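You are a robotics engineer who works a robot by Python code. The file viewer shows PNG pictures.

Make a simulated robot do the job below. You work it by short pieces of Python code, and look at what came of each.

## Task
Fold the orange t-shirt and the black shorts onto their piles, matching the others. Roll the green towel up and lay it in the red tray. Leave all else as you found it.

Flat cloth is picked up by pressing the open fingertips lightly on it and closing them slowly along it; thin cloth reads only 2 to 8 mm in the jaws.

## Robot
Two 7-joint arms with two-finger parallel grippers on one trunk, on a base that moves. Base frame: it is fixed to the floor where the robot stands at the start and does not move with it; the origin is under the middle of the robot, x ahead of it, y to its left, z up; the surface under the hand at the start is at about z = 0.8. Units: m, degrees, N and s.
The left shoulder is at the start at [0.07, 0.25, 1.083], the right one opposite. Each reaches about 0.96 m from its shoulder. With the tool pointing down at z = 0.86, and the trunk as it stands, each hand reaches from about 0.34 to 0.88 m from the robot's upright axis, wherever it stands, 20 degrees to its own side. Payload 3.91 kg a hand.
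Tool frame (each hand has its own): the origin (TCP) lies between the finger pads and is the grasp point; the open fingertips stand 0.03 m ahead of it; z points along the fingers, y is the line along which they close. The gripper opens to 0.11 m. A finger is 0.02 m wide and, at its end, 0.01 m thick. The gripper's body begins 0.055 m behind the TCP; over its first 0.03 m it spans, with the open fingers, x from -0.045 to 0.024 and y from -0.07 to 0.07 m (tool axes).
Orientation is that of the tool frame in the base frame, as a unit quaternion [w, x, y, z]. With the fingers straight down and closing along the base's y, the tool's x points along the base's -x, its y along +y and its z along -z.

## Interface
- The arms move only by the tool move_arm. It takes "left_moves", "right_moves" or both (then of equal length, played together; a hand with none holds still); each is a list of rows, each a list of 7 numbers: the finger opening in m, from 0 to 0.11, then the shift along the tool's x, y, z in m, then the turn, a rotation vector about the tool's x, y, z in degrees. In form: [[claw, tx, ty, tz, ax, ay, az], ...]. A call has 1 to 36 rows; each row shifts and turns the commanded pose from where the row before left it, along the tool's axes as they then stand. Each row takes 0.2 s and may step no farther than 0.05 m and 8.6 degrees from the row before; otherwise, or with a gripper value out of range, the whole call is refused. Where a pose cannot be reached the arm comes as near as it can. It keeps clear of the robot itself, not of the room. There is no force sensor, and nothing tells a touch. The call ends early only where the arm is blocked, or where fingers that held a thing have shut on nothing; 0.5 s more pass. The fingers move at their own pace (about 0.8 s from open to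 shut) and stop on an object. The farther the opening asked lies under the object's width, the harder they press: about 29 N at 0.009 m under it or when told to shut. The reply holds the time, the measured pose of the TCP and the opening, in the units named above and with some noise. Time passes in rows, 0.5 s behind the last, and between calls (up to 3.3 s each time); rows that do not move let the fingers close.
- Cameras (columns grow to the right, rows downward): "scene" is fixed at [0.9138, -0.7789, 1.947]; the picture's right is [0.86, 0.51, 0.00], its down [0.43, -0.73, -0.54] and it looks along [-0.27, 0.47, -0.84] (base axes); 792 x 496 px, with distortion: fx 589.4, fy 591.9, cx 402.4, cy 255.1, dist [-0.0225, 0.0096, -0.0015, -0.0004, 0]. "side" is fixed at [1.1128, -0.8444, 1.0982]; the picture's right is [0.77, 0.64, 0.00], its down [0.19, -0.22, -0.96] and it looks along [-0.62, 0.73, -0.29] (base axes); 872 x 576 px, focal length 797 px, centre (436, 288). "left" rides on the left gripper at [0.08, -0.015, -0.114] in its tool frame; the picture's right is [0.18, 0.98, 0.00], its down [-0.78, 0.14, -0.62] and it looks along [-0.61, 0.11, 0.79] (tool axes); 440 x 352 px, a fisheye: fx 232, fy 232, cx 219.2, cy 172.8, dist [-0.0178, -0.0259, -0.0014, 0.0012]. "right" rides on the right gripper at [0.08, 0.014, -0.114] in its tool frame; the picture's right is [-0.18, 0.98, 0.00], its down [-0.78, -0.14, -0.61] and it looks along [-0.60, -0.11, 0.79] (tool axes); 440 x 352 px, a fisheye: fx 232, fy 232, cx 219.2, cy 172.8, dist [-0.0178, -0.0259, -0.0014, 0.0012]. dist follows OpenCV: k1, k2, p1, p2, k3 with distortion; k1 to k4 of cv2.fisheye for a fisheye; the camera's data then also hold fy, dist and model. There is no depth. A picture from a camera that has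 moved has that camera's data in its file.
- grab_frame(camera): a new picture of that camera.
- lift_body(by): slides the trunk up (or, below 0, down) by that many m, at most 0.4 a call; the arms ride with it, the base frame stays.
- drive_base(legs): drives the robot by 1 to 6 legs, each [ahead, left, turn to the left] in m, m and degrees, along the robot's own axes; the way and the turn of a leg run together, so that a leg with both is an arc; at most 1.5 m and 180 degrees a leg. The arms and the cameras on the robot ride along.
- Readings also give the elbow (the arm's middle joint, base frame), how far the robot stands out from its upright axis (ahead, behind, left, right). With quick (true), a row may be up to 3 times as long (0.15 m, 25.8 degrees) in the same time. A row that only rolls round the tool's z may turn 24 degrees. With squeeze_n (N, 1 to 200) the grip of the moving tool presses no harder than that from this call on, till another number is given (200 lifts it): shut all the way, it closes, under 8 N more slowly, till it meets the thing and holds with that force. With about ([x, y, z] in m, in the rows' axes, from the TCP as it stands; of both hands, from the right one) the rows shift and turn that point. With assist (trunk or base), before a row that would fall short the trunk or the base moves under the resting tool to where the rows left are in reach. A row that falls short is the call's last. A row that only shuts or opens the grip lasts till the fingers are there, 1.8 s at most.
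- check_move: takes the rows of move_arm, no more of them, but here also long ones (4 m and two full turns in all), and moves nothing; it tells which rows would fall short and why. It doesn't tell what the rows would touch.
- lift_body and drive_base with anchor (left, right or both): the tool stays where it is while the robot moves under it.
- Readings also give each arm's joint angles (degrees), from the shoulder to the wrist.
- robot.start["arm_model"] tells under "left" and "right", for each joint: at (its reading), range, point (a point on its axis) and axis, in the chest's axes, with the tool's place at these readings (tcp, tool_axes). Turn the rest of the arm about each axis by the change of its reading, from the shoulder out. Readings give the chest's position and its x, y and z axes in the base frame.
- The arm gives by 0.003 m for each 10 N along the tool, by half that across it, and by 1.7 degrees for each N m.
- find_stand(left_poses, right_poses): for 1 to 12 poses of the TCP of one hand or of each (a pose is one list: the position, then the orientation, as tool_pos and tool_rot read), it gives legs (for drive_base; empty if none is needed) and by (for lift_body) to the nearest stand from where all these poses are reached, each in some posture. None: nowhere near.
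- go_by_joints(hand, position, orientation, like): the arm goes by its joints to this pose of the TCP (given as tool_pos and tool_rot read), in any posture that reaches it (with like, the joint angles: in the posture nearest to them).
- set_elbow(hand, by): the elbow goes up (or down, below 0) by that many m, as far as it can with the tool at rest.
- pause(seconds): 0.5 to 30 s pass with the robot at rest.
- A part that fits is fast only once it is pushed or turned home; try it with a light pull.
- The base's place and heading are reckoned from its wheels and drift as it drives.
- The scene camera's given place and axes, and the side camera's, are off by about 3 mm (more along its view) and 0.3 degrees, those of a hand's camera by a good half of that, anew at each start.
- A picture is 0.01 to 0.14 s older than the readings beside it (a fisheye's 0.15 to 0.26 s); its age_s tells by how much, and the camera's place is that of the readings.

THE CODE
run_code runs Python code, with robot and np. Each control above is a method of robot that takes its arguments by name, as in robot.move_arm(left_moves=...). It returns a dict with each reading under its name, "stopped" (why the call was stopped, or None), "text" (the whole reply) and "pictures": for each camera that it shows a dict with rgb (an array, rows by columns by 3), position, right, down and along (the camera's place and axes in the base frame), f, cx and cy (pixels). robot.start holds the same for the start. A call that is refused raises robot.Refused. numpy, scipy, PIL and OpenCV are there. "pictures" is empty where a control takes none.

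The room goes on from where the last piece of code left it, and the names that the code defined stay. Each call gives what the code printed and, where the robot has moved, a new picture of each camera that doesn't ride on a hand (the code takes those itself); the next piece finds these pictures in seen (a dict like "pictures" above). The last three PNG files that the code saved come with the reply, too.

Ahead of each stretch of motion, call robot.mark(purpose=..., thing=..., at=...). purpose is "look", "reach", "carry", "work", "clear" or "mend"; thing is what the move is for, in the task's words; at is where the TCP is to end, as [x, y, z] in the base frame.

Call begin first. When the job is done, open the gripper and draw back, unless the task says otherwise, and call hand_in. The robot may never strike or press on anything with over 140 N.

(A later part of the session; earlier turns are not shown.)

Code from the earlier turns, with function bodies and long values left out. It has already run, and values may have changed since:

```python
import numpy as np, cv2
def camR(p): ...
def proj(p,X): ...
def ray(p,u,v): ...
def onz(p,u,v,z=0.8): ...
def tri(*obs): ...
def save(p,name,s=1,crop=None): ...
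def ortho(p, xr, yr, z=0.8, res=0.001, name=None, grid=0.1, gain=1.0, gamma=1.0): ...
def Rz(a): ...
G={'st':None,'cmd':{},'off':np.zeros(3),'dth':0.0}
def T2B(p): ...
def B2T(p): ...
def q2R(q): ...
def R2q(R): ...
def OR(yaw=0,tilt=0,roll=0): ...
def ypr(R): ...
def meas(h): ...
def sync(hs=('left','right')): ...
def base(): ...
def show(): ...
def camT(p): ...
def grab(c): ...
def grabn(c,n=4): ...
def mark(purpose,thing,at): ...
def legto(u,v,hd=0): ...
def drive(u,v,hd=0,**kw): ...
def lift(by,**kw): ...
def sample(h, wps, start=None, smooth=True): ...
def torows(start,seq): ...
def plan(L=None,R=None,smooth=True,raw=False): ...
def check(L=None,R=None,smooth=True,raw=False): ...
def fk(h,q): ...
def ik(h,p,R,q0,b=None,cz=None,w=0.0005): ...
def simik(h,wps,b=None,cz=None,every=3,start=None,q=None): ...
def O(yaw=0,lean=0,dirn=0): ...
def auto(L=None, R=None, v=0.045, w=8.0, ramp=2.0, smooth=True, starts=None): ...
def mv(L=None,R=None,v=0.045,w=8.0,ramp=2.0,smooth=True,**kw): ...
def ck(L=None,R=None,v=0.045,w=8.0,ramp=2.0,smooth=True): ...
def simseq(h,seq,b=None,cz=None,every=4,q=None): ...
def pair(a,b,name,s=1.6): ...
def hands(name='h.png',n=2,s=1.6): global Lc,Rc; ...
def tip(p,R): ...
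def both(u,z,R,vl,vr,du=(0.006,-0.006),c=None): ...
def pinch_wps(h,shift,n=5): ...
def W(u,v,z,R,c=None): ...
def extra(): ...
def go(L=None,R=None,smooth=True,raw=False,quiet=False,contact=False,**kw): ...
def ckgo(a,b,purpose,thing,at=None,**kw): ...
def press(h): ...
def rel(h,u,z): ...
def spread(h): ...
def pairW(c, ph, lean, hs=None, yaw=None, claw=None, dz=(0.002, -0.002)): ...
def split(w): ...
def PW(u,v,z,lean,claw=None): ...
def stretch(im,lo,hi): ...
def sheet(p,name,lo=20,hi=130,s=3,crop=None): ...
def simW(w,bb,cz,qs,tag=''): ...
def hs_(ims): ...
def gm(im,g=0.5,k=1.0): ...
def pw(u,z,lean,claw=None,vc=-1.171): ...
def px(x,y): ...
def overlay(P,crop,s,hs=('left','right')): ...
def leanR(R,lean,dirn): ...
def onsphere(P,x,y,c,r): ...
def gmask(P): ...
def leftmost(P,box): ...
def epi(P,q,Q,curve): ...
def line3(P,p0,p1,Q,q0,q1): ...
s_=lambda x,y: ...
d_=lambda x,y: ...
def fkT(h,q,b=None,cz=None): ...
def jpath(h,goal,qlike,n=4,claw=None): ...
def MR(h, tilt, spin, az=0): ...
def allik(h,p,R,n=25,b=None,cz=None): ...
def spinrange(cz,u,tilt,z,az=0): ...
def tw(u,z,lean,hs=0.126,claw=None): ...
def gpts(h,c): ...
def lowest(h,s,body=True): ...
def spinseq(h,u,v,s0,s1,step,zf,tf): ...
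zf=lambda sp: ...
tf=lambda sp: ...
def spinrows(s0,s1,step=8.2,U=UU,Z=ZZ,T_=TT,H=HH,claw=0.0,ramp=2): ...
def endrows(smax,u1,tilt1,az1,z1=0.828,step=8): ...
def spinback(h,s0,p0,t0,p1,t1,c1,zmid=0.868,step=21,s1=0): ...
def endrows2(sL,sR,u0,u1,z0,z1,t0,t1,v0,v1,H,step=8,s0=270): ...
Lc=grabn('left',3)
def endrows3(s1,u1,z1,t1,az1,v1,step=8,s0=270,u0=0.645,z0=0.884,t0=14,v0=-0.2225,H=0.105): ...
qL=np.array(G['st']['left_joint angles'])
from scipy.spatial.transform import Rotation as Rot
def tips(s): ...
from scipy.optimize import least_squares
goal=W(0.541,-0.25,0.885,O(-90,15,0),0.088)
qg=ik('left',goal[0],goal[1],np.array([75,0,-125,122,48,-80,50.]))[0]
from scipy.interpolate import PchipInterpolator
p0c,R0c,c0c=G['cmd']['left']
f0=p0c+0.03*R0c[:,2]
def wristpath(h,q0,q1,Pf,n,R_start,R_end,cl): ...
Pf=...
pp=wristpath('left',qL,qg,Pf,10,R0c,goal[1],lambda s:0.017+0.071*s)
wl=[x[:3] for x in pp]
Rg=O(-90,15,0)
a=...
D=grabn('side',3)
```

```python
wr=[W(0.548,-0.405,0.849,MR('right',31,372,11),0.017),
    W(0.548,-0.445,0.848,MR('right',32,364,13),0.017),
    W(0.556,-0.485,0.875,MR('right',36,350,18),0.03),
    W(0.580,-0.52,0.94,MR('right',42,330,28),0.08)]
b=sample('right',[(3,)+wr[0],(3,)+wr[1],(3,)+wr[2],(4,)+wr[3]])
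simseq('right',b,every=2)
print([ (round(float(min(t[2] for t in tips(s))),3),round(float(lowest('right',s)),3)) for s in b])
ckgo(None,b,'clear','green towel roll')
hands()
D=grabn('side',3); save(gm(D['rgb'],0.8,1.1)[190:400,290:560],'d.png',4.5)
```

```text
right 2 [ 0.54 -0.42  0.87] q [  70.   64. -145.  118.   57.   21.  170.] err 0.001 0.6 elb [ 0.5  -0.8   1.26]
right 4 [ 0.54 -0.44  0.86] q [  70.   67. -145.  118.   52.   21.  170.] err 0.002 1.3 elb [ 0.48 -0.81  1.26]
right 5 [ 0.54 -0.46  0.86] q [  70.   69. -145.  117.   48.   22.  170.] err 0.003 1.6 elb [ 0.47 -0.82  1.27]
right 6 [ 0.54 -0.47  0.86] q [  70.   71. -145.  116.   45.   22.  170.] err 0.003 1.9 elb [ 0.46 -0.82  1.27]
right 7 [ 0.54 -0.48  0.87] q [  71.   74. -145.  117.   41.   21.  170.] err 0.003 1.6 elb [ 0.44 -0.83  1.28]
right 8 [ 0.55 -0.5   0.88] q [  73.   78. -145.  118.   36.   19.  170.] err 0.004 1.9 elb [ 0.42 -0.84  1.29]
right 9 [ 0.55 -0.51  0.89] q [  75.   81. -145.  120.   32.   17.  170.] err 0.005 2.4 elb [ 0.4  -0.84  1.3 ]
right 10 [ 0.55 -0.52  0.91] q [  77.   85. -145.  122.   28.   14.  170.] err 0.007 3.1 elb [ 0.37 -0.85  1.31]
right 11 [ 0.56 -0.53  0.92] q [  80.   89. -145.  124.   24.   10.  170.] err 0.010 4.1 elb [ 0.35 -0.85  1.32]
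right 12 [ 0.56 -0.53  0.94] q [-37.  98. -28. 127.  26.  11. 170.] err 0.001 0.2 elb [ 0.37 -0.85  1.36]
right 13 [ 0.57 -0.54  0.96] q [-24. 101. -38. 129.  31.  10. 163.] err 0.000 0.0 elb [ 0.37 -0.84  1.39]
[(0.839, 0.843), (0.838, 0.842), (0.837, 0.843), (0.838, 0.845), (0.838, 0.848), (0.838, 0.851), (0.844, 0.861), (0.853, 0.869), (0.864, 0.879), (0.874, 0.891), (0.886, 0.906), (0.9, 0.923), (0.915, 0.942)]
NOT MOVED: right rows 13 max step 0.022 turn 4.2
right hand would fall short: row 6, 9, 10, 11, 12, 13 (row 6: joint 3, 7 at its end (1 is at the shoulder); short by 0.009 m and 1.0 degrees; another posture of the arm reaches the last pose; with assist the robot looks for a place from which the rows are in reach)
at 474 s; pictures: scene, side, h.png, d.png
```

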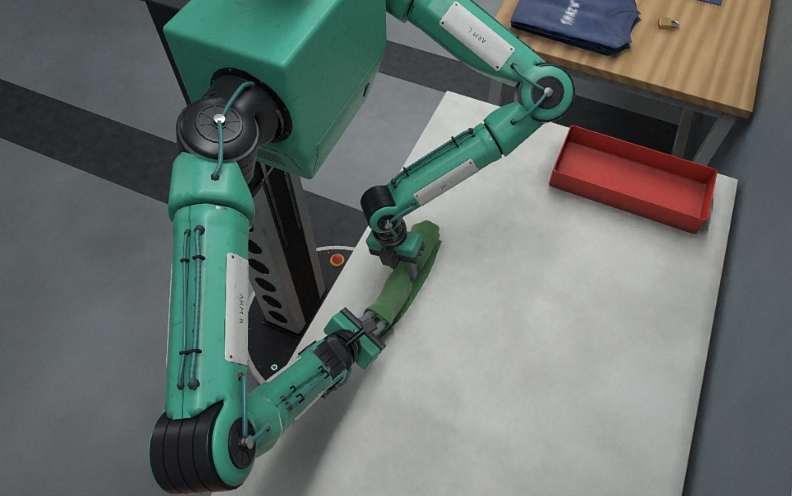

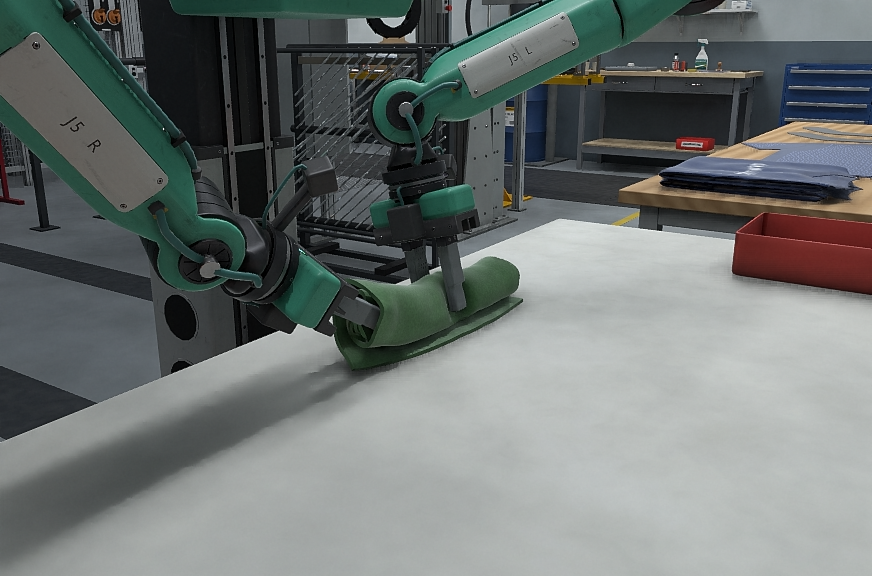

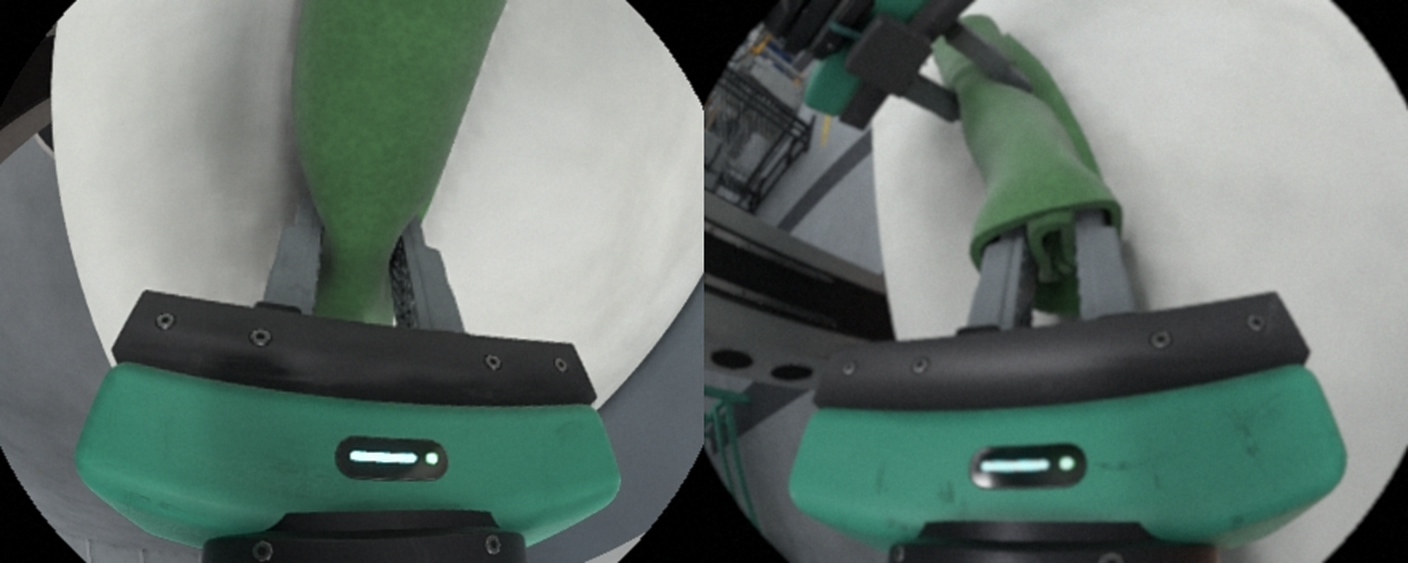

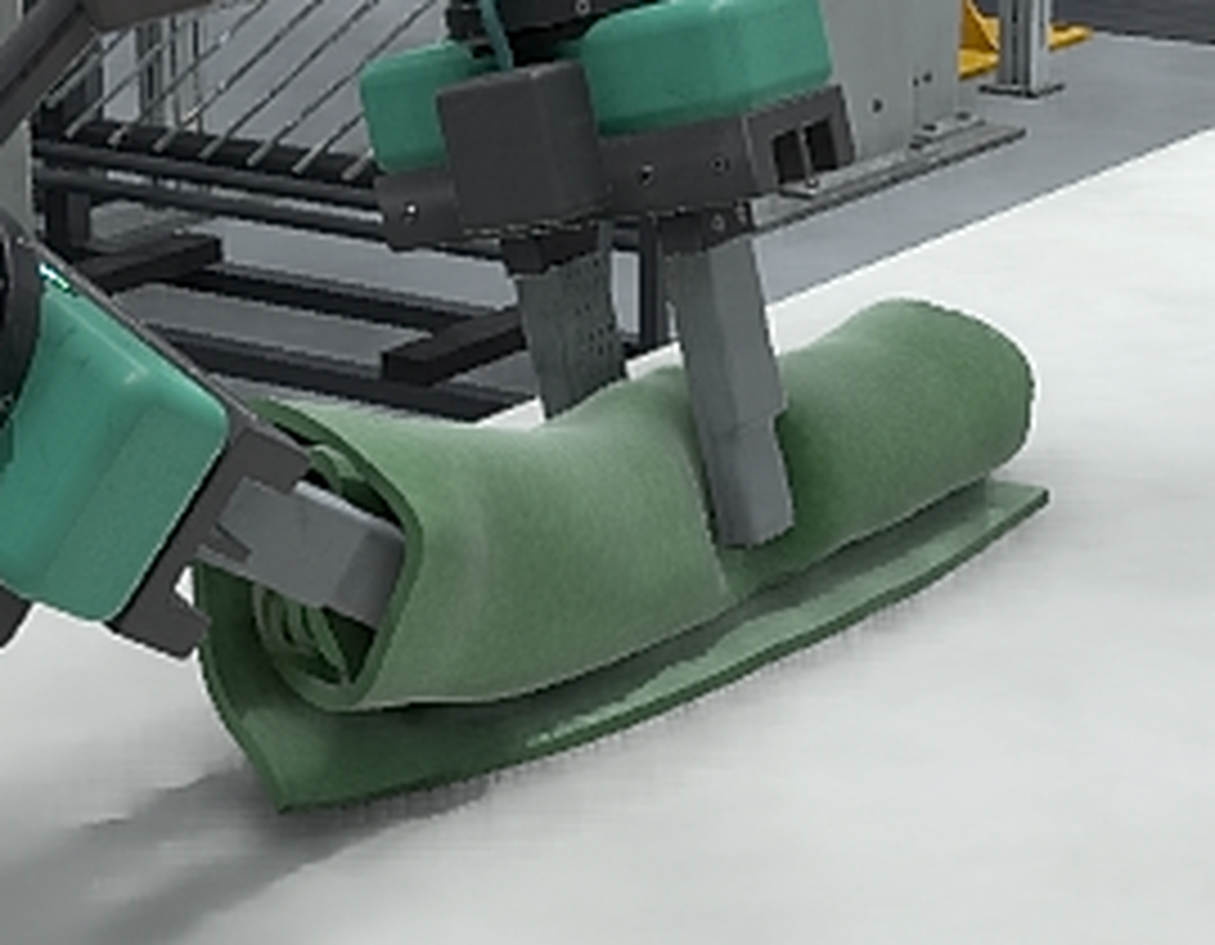

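```python
qR=np.array(G['st']['right_joint angles'])
p0c,R0c,c0c=G['cmd']['right']; f0=p0c+0.03*R0c[:,2]
Pr=PchipInterpolator([0,0.25,0.5,0.75,1],np.array([f0,(0.548,-0.405,0.849),(0.548,-0.445,0.848),(0.556,-0.485,0.875),(0.58,-0.52,0.94)]))
Qw=PchipInterpolator([0,0.25,0.5,0.75,1],np.array([qR[4:],(60,21,165),(57,22,161),(54,20,154),(50,14,142)]))
def wp2(h,q0,Pf,Qw,n,R_start,cl,q3f):
    out=[];q=q0.copy(); e0=R_start@fkT(h,q0)[1].T
    dp=Pf(0)-(fkT(h,q0)[0]+0.03*fkT(h,q0)[1][:,2])
    for s in np.linspace(0,1,n+1)[1:]:
        def res(x):
            p,R,_=fkT(h,np.r_[x,Qw(s)])
            return np.r_[(p+0.03*R[:,2]+dp-Pf(s))*100,(x[2]-q3f(s))*0.1]
        x=least_squares(res,q[:4]).x; q=np.r_[x,Qw(s)]
        R=e0@fkT(h,q)[1]
        out.append((Pf(s)-0.03*R[:,2],R,cl(s),q.copy()))
    return out
pp=wp2('right',qR,Pr,Qw,12,R0c,lambda s:0.017 if s<0.7 else 0.017+(s-0.7)/0.3*0.06,lambda s:qR[2]+8*s)
for x in pp: print(np.round(x[3]),x[1][:,2],x[1][:,1],round(np.degrees(Rot.from_matrix(x[1]@R0c.T).magnitude()),1))
b=[x[:3] for x in pp]
print([ (round(float(min(t[2] for t in tips(s))),3),round(float(lowest('right',s)),3)) for s in b])
_=check(None,b,raw=True)
```

```text
[  69.   63. -145.  119.   62.   20.  167.] [ 0.1672  0.84   -0.5162] [ 0.9228 -0.3177 -0.2181] 1.2
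[  68.   65. -144.  119.   61.   21.  166.] [ 0.1882  0.8341 -0.5185] [ 0.9233 -0.3302 -0.1961] 2.7
[  67.   67. -143.  119.   60.   21.  165.] [ 0.2116  0.8267 -0.5213] [ 0.9234 -0.3439 -0.1705] 4.4
[  67.   69. -143.  119.   59.   21.  164.] [ 0.2389  0.8169 -0.525 ] [ 0.9223 -0.3601 -0.1407] 6.3
[  66.   71. -142.  119.   58.   22.  163.] [ 0.2681  0.8043 -0.5303] [ 0.9203 -0.3766 -0.1058] 8.5
[  65.   73. -141.  119.   57.   22.  161.] [ 0.2947  0.7898 -0.5379] [ 0.9194 -0.3878 -0.0657] 10.8
[  65.   76. -141.  119.   56.   22.  159.] [ 0.3239  0.7733 -0.5451] [ 0.9177 -0.3969 -0.0178] 13.6
[  66.   79. -140.  120.   55.   21.  157.] [ 0.3606  0.7536 -0.5496] [ 0.9127 -0.4066  0.0413] 17.0
[  67.   83. -139.  122.   54.   20.  154.] [ 0.3994  0.732  -0.5519] [ 0.9052 -0.4103  0.1109] 20.9
[  68.   87. -139.  124.   53.   19.  151.] [ 0.4418  0.7073 -0.5518] [ 0.8931 -0.4049  0.196 ] 25.8
[  71.   92. -138.  126.   51.   17.  147.] [ 0.4929  0.6769 -0.5467] [ 0.87   -0.3912  0.3001] 31.8
[  74.   98. -137.  129.   50.   14.  142.] [ 0.5511  0.6405 -0.5348] [ 0.8314 -0.3669  0.4174] 39.0
[(0.839, 0.843), (0.838, 0.843), (0.837, 0.844), (0.837, 0.845), (0.838, 0.848), (0.838, 0.851), (0.843, 0.86), (0.853, 0.869), (0.864, 0.877), (0.877, 0.888), (0.894, 0.904), (0.912, 0.923)]
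right rows 12 max step 0.029 turn 7.3
every row is in reach
at 474 s; pictures: scene, side
```

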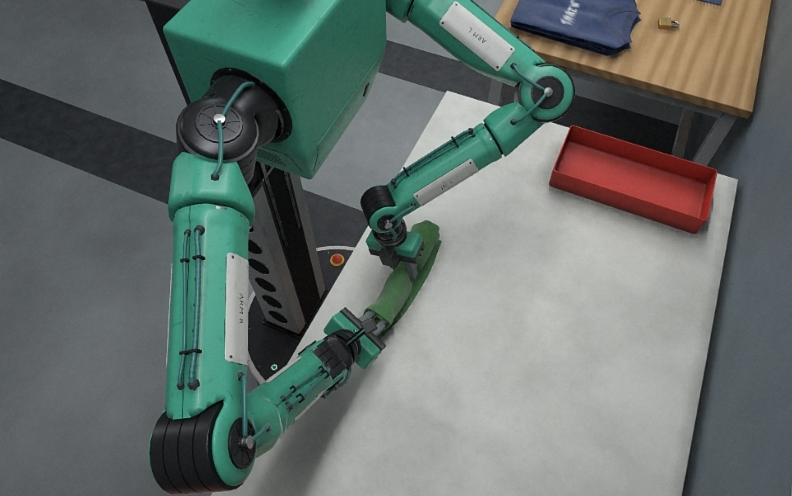

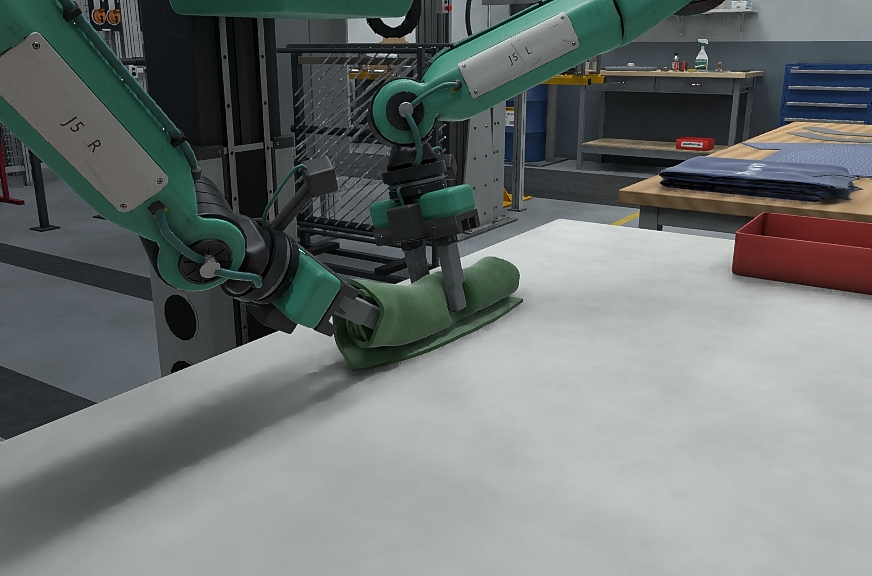

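```python
ckgo(None,b,'clear','green towel roll')
hands()
D=grabn('side',3); save(gm(D['rgb'],0.8,1.1)[190:400,290:560],'d.png',4.5)
```

```text
left [ 0.5489 -0.2531  0.8473] [-89.9   0.   15. ] open 0.0275 | d [-0.3 -1.1  2.3] | q [71.8, -5.2, -131.0, 114.3, 43.1, -76.2, 49.0] elb [ 0.72 -0.01  1.2 ]
right [ 0.563  -0.5396  0.9559] [-83.6 -47.3  38.4] open 0.077 | d [-0.5 -0.4 -0.1] | q [58.5, 96.4, -123.3, 129.6, 56.4, 15.6, 136.1] elb [ 0.31 -0.85  1.34]
t 477.3 base [ 0.274 -0.198 -0.7  ] chest z 1.3343 stopped None
at 477 s; pictures: scene, side, h.png, d.png
```

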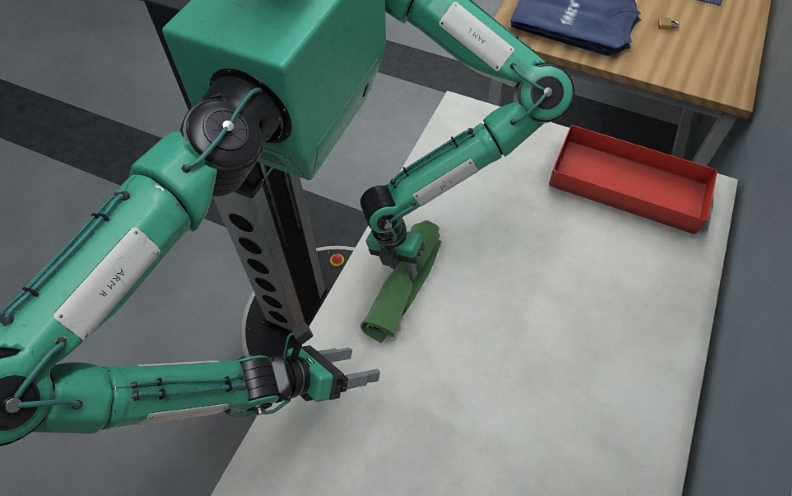

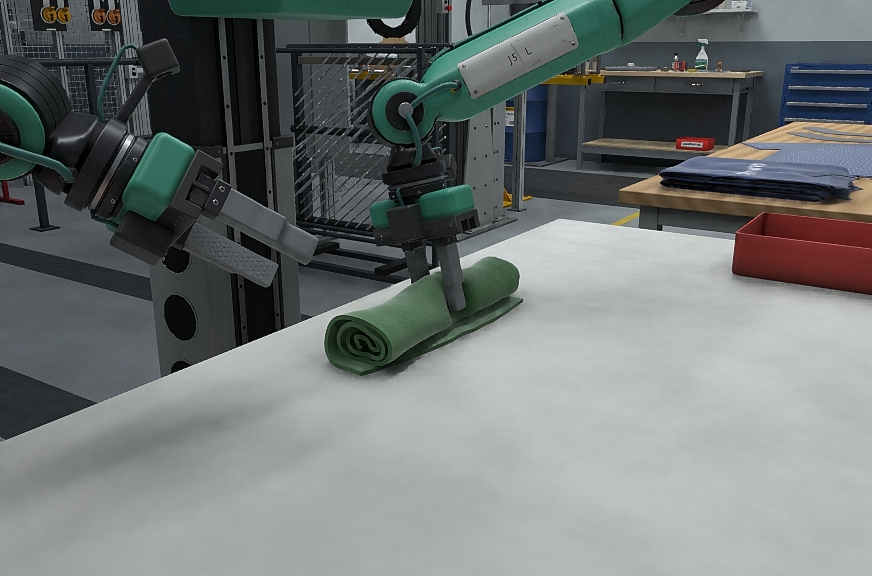

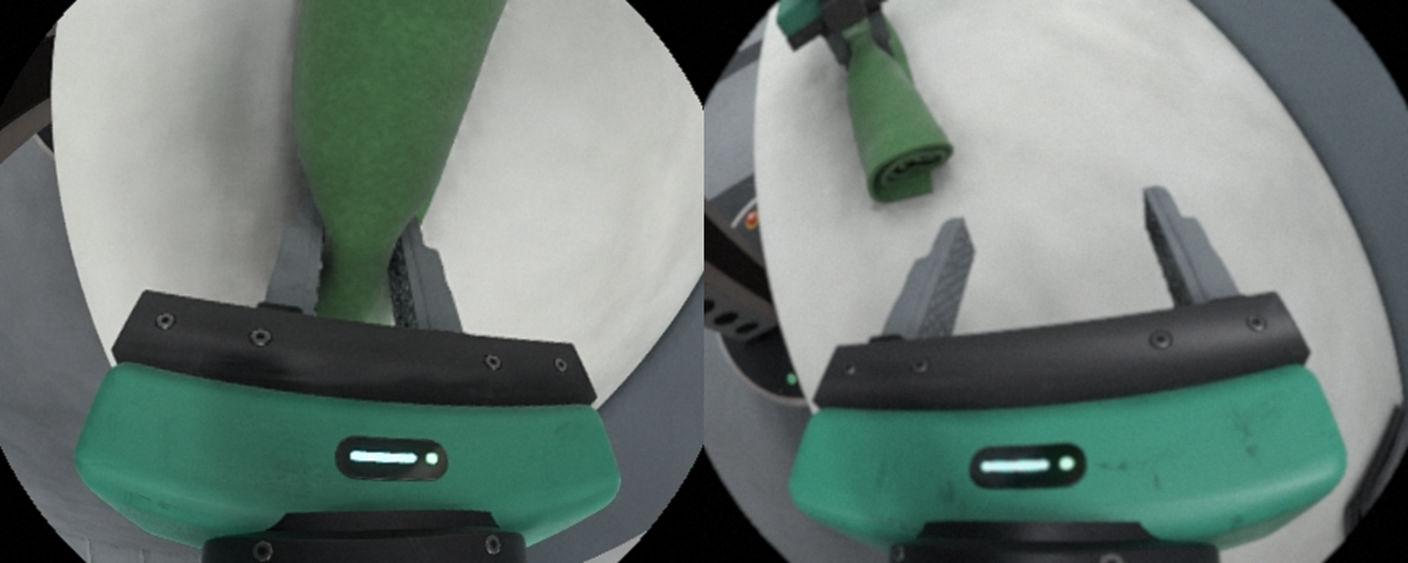

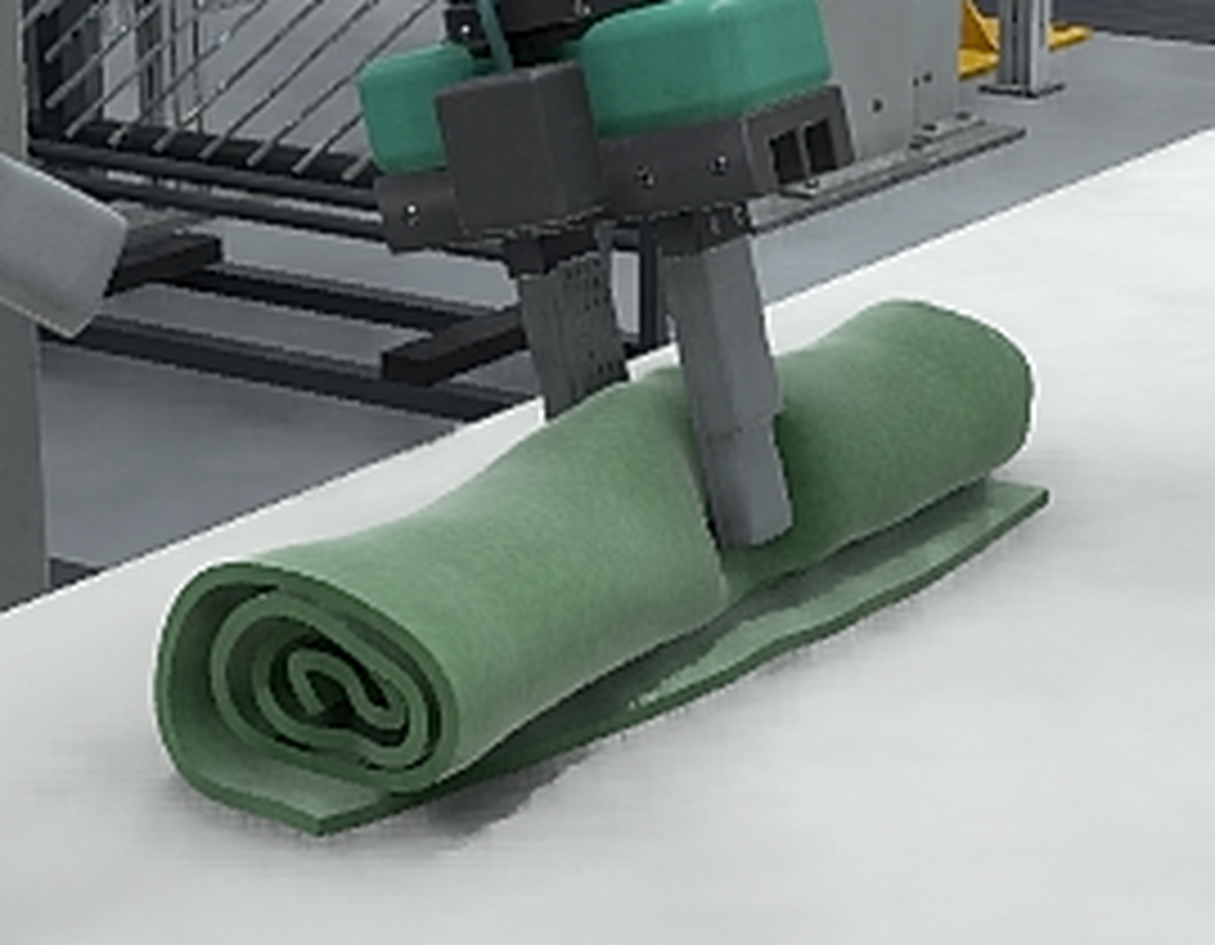

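```python
S=grabn('scene',5); D=grabn('side',4)
ortho(S,(0.42,0.70),(-0.50,0.0),z=0.825,res=0.0005,grid=0.05,name='o.png')
ortho(S,(0.72,1.20),(0.08,0.38),z=0.865,res=0.0005,grid=0.05,name='o2.png')
save(gm(S['rgb'],0.8,1.1)[110:250,530:740],'s.png',6)
```

```text
at 477 s; pictures: o.png, o2.png, s.png
```

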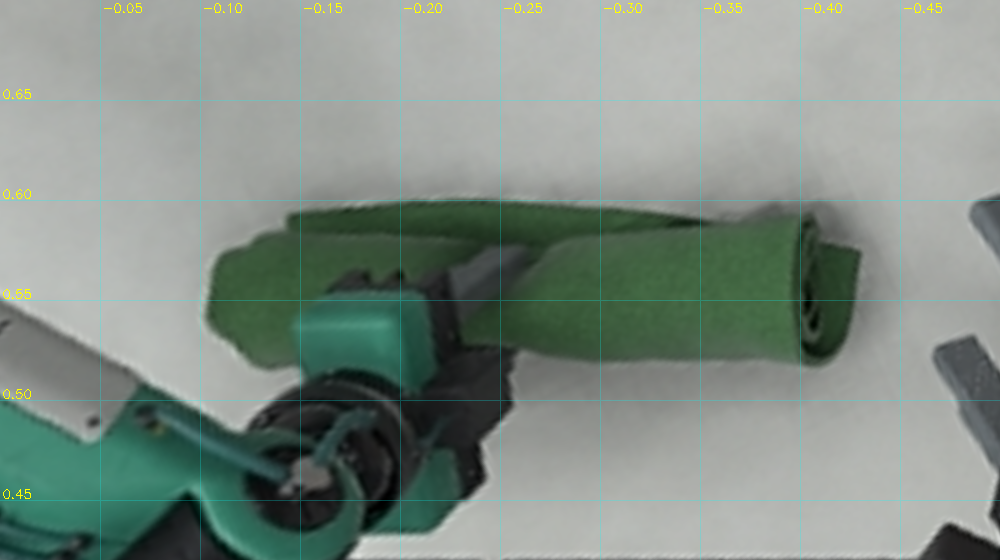

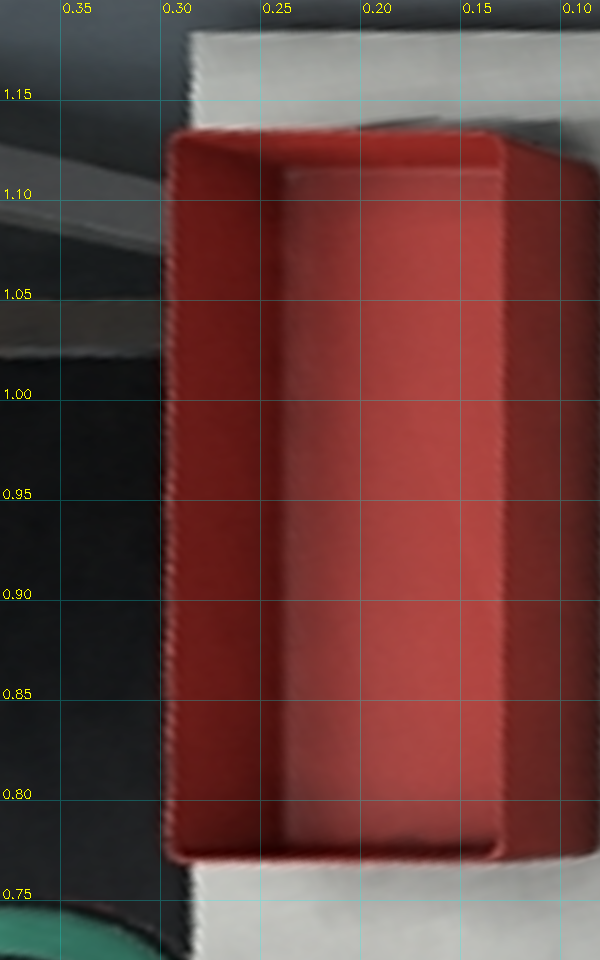

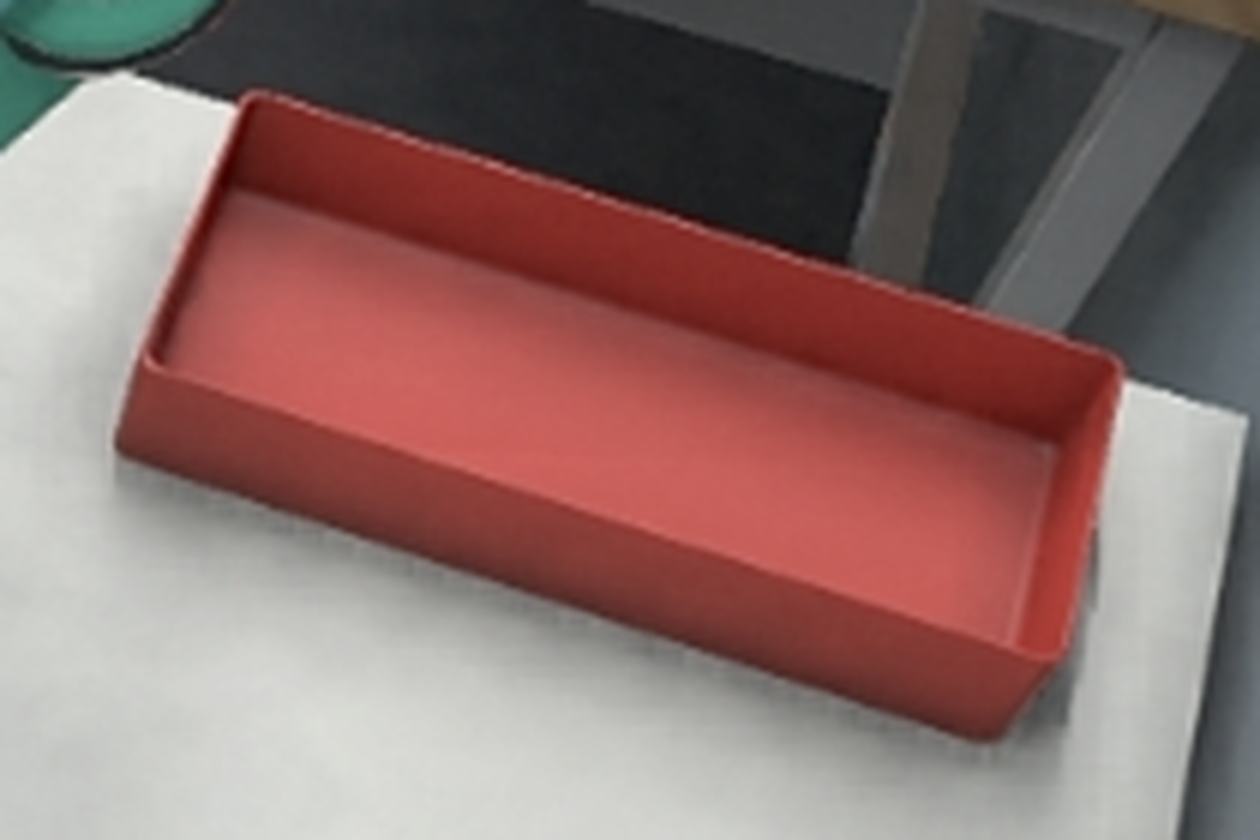

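```python
print(tri((S,554.7,170.3),(D,735.5,233)), tri((S,549.5,185),(D,733,273)), tri((S,571.5,125.5),(D,763,212.5)))
c=0.026
wl=[W(0.560,-0.250,0.86,O(-90,15,0),c),
    W(0.585,-0.215,0.925,O(-84,15,6),c),
    W(0.68,-0.09,0.975,O(-58,15,32),c),
    W(0.84,0.10,0.99,O(-20,15,70),c),
    W(0.951,0.228,0.965,O(0,15,90),c)]
a,b=auto(wl,None,v=0.036,w=6.0,ramp=3.0)
print(len(a)); simseq('left',a,every=3)
ckgo(a,None,'carry','green towel roll')
hands()
S=grabn('scene',3); D=grabn('side',3)
save(gm(D['rgb'],0.8,1.1)[60:330,640:872],'d.png',3.5)
save(gm(S['rgb'],0.8,1.1)[40:260,500:792],'s.png',4)
```

```text
(array([0.771 , 0.1334, 0.8601]), array([0.004, 0.004])) (array([0.7716, 0.1345, 0.804 ]), array([0.0023, 0.0023])) (array([0.7696, 0.2962, 0.8605]), array([0.0029, 0.0029]))
22
left 3 [ 0.56 -0.24  0.91] q [  78.   -3. -125.  121.   50.  -80.   49.] err 0.000 0.0 elb [0.73 0.01 1.24]
left 6 [ 0.61 -0.18  0.98] q [  86.   10. -120.  129.   57.  -82.   53.] err 0.000 0.0 elb [0.74 0.1  1.3 ]
left 9 [ 0.67 -0.1   1.  ] q [  91.   26. -119.  130.   62.  -79.   53.] err 0.000 0.0 elb [0.71 0.2  1.33]
left 12 [ 0.74 -0.02  1.01] q [  94.   38. -119.  124.   67.  -77.   49.] err 0.000 0.0 elb [0.67 0.28 1.35]
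left 15 [0.81 0.06 1.02] q [  96.   46. -119.  112.   73.  -76.   45.] err 0.000 0.0 elb [0.64 0.32 1.36]
left 18 [0.88 0.14 1.01] q [  95.   48. -118.   96.   78.  -75.   40.] err 0.000 0.0 elb [0.63 0.33 1.35]
left 21 [0.94 0.21 1.  ] q [  91.   45. -117.   78.   83.  -73.   35.] err 0.000 0.0 elb [0.64 0.32 1.33]
left 22 [0.95 0.22 0.99] q [  91.   45. -117.   75.   84.  -73.   34.] err 0.000 0.0 elb [0.64 0.32 1.33]
left [0.9512 0.2196 0.992 ] [ 0.  -0.4 15. ] open 0.0265 | d [ 0.2 -0.6 -2. ] | q [91.3, 45.5, -117.3, 75.9, 84.3, -72.9, 34.3] elb [0.65 0.32 1.33]
right [ 0.5624 -0.5387  0.9563] [-83.6 -47.3  38.4] open 0.077 | d [-1.1  0.5  0.3] | q [58.6, 96.4, -123.6, 129.4, 56.2, 15.9, 136.2] elb [ 0.31 -0.85  1.34]
t 482.8 base [ 0.274 -0.198 -0.7  ] chest z 1.3351 stopped None
at 485 s; pictures: scene, side, h.png, d.png, s.png
```

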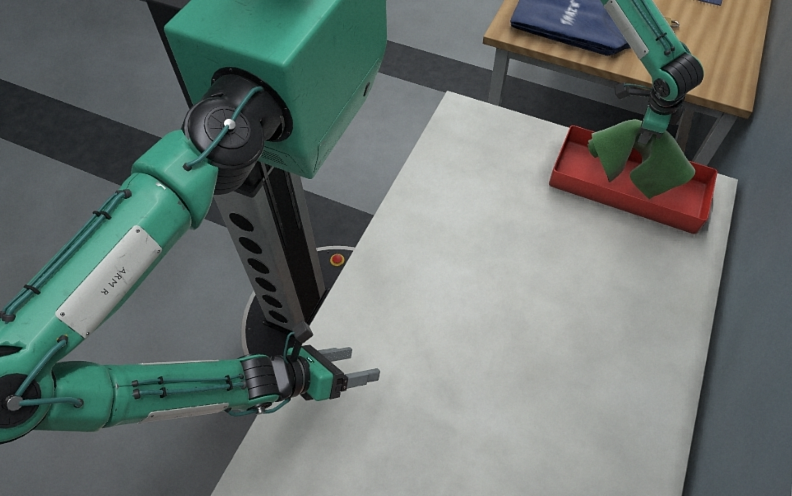

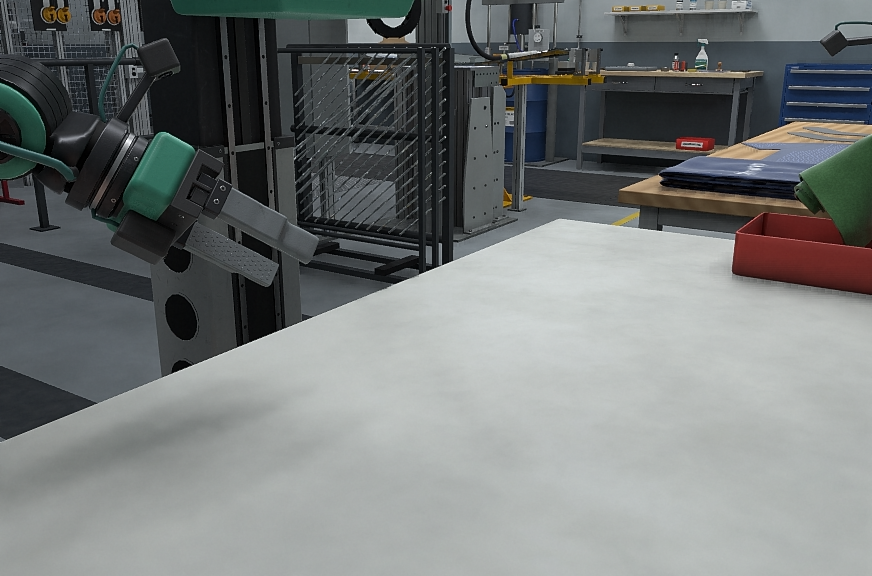

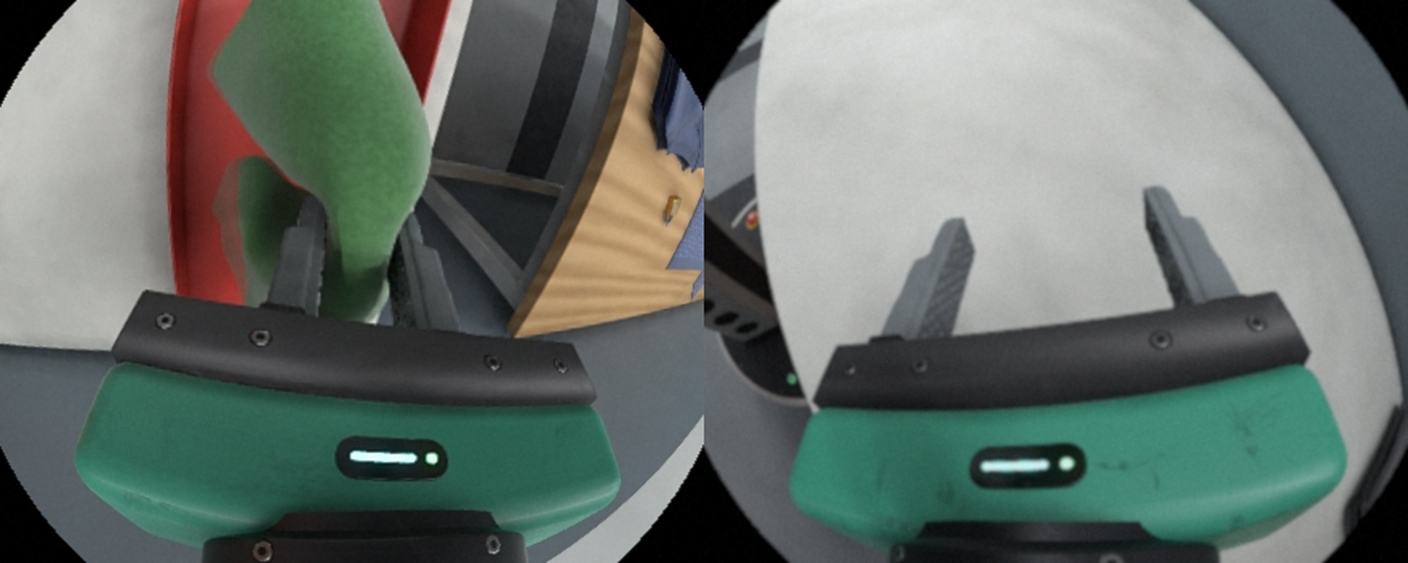

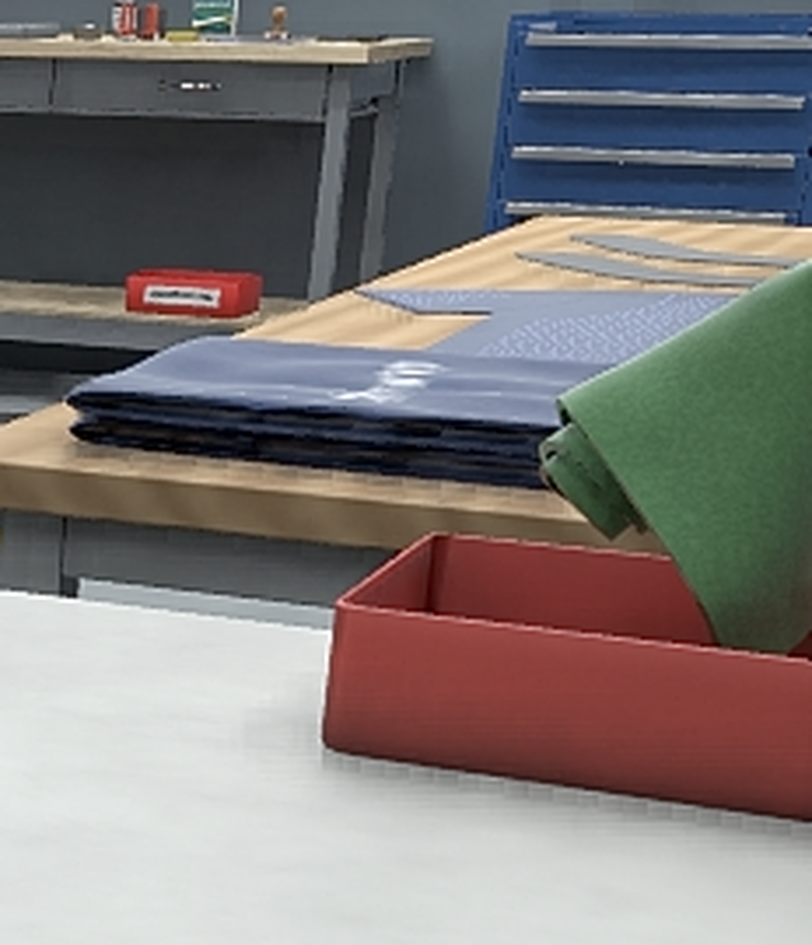

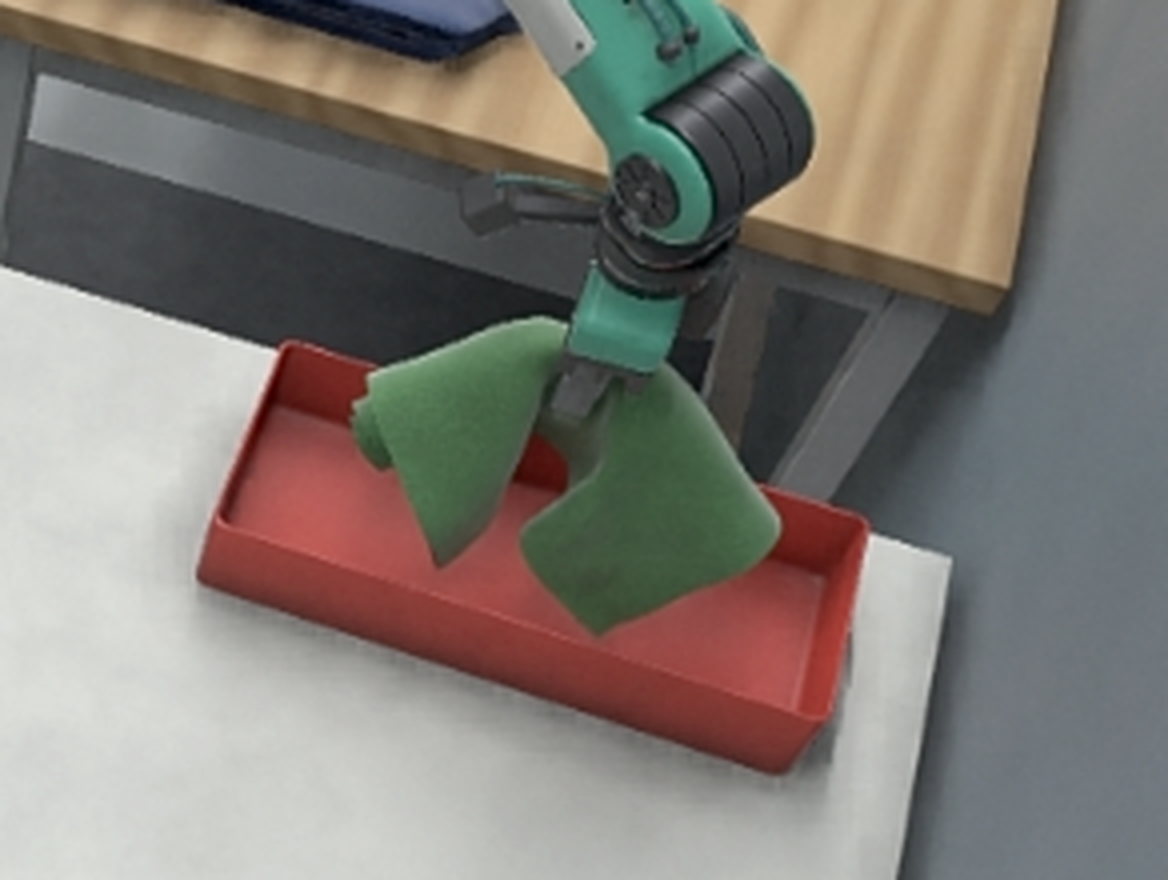

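```python
S=grabn('scene',5); D=grabn('side',4); Lc=grabn('left',4)
print('near flap',tri((S,610,181.75),(Lc,133,43.75)))
print('far fold',tri((S,630.5,173),(Lc,153,99)))
print('near top',tri((S,592.5,135),(D,799,175)))
print('near bot',tri((S,596,157.5),(D,815,214)))
for z in (0.82,0.84,0.86,0.88,0.90): print(z,'farflap',onz(S,649.25,199.25,z),'fartop',onz(S,695,171,z))
save(gm(Lc['rgb'],0.7,1.2),'l.png',3)
save(gm(S['rgb'],0.7,1.2)[100:240,540:730],'s.png',6.5)
Rc=grabn('right',3); save(gm(Rc['rgb'],0.8,1.1),'r.png',2)
```

```text
near flap (array([0.9037, 0.1575, 0.857 ]), array([0.0022, 0.0022]))
far fold (array([0.947 , 0.1808, 0.8849]), array([0.0053, 0.0053]))
near top (array([0.8267, 0.2083, 0.9332]), array([0.0026, 0.0026]))
near bot (array([0.8542, 0.1909, 0.8854]), array([0.0013, 0.0013]))
0.82 farflap [1.0091 0.1779 0.82  ] fartop [1.097  0.3154 0.82  ]
0.84 farflap [1.0058 0.1593 0.84  ] fartop [1.0921 0.2943 0.84  ]
0.86 farflap [1.0025 0.1406 0.86  ] fartop [1.0873 0.2732 0.86  ]
0.88 farflap [0.9992 0.1219 0.88  ] fartop [1.0824 0.2521 0.88  ]
0.9 farflap [0.9958 0.1032 0.9   ] fartop [1.0775 0.231  0.9   ]
at 485 s; pictures: l.png, s.png, r.png
```

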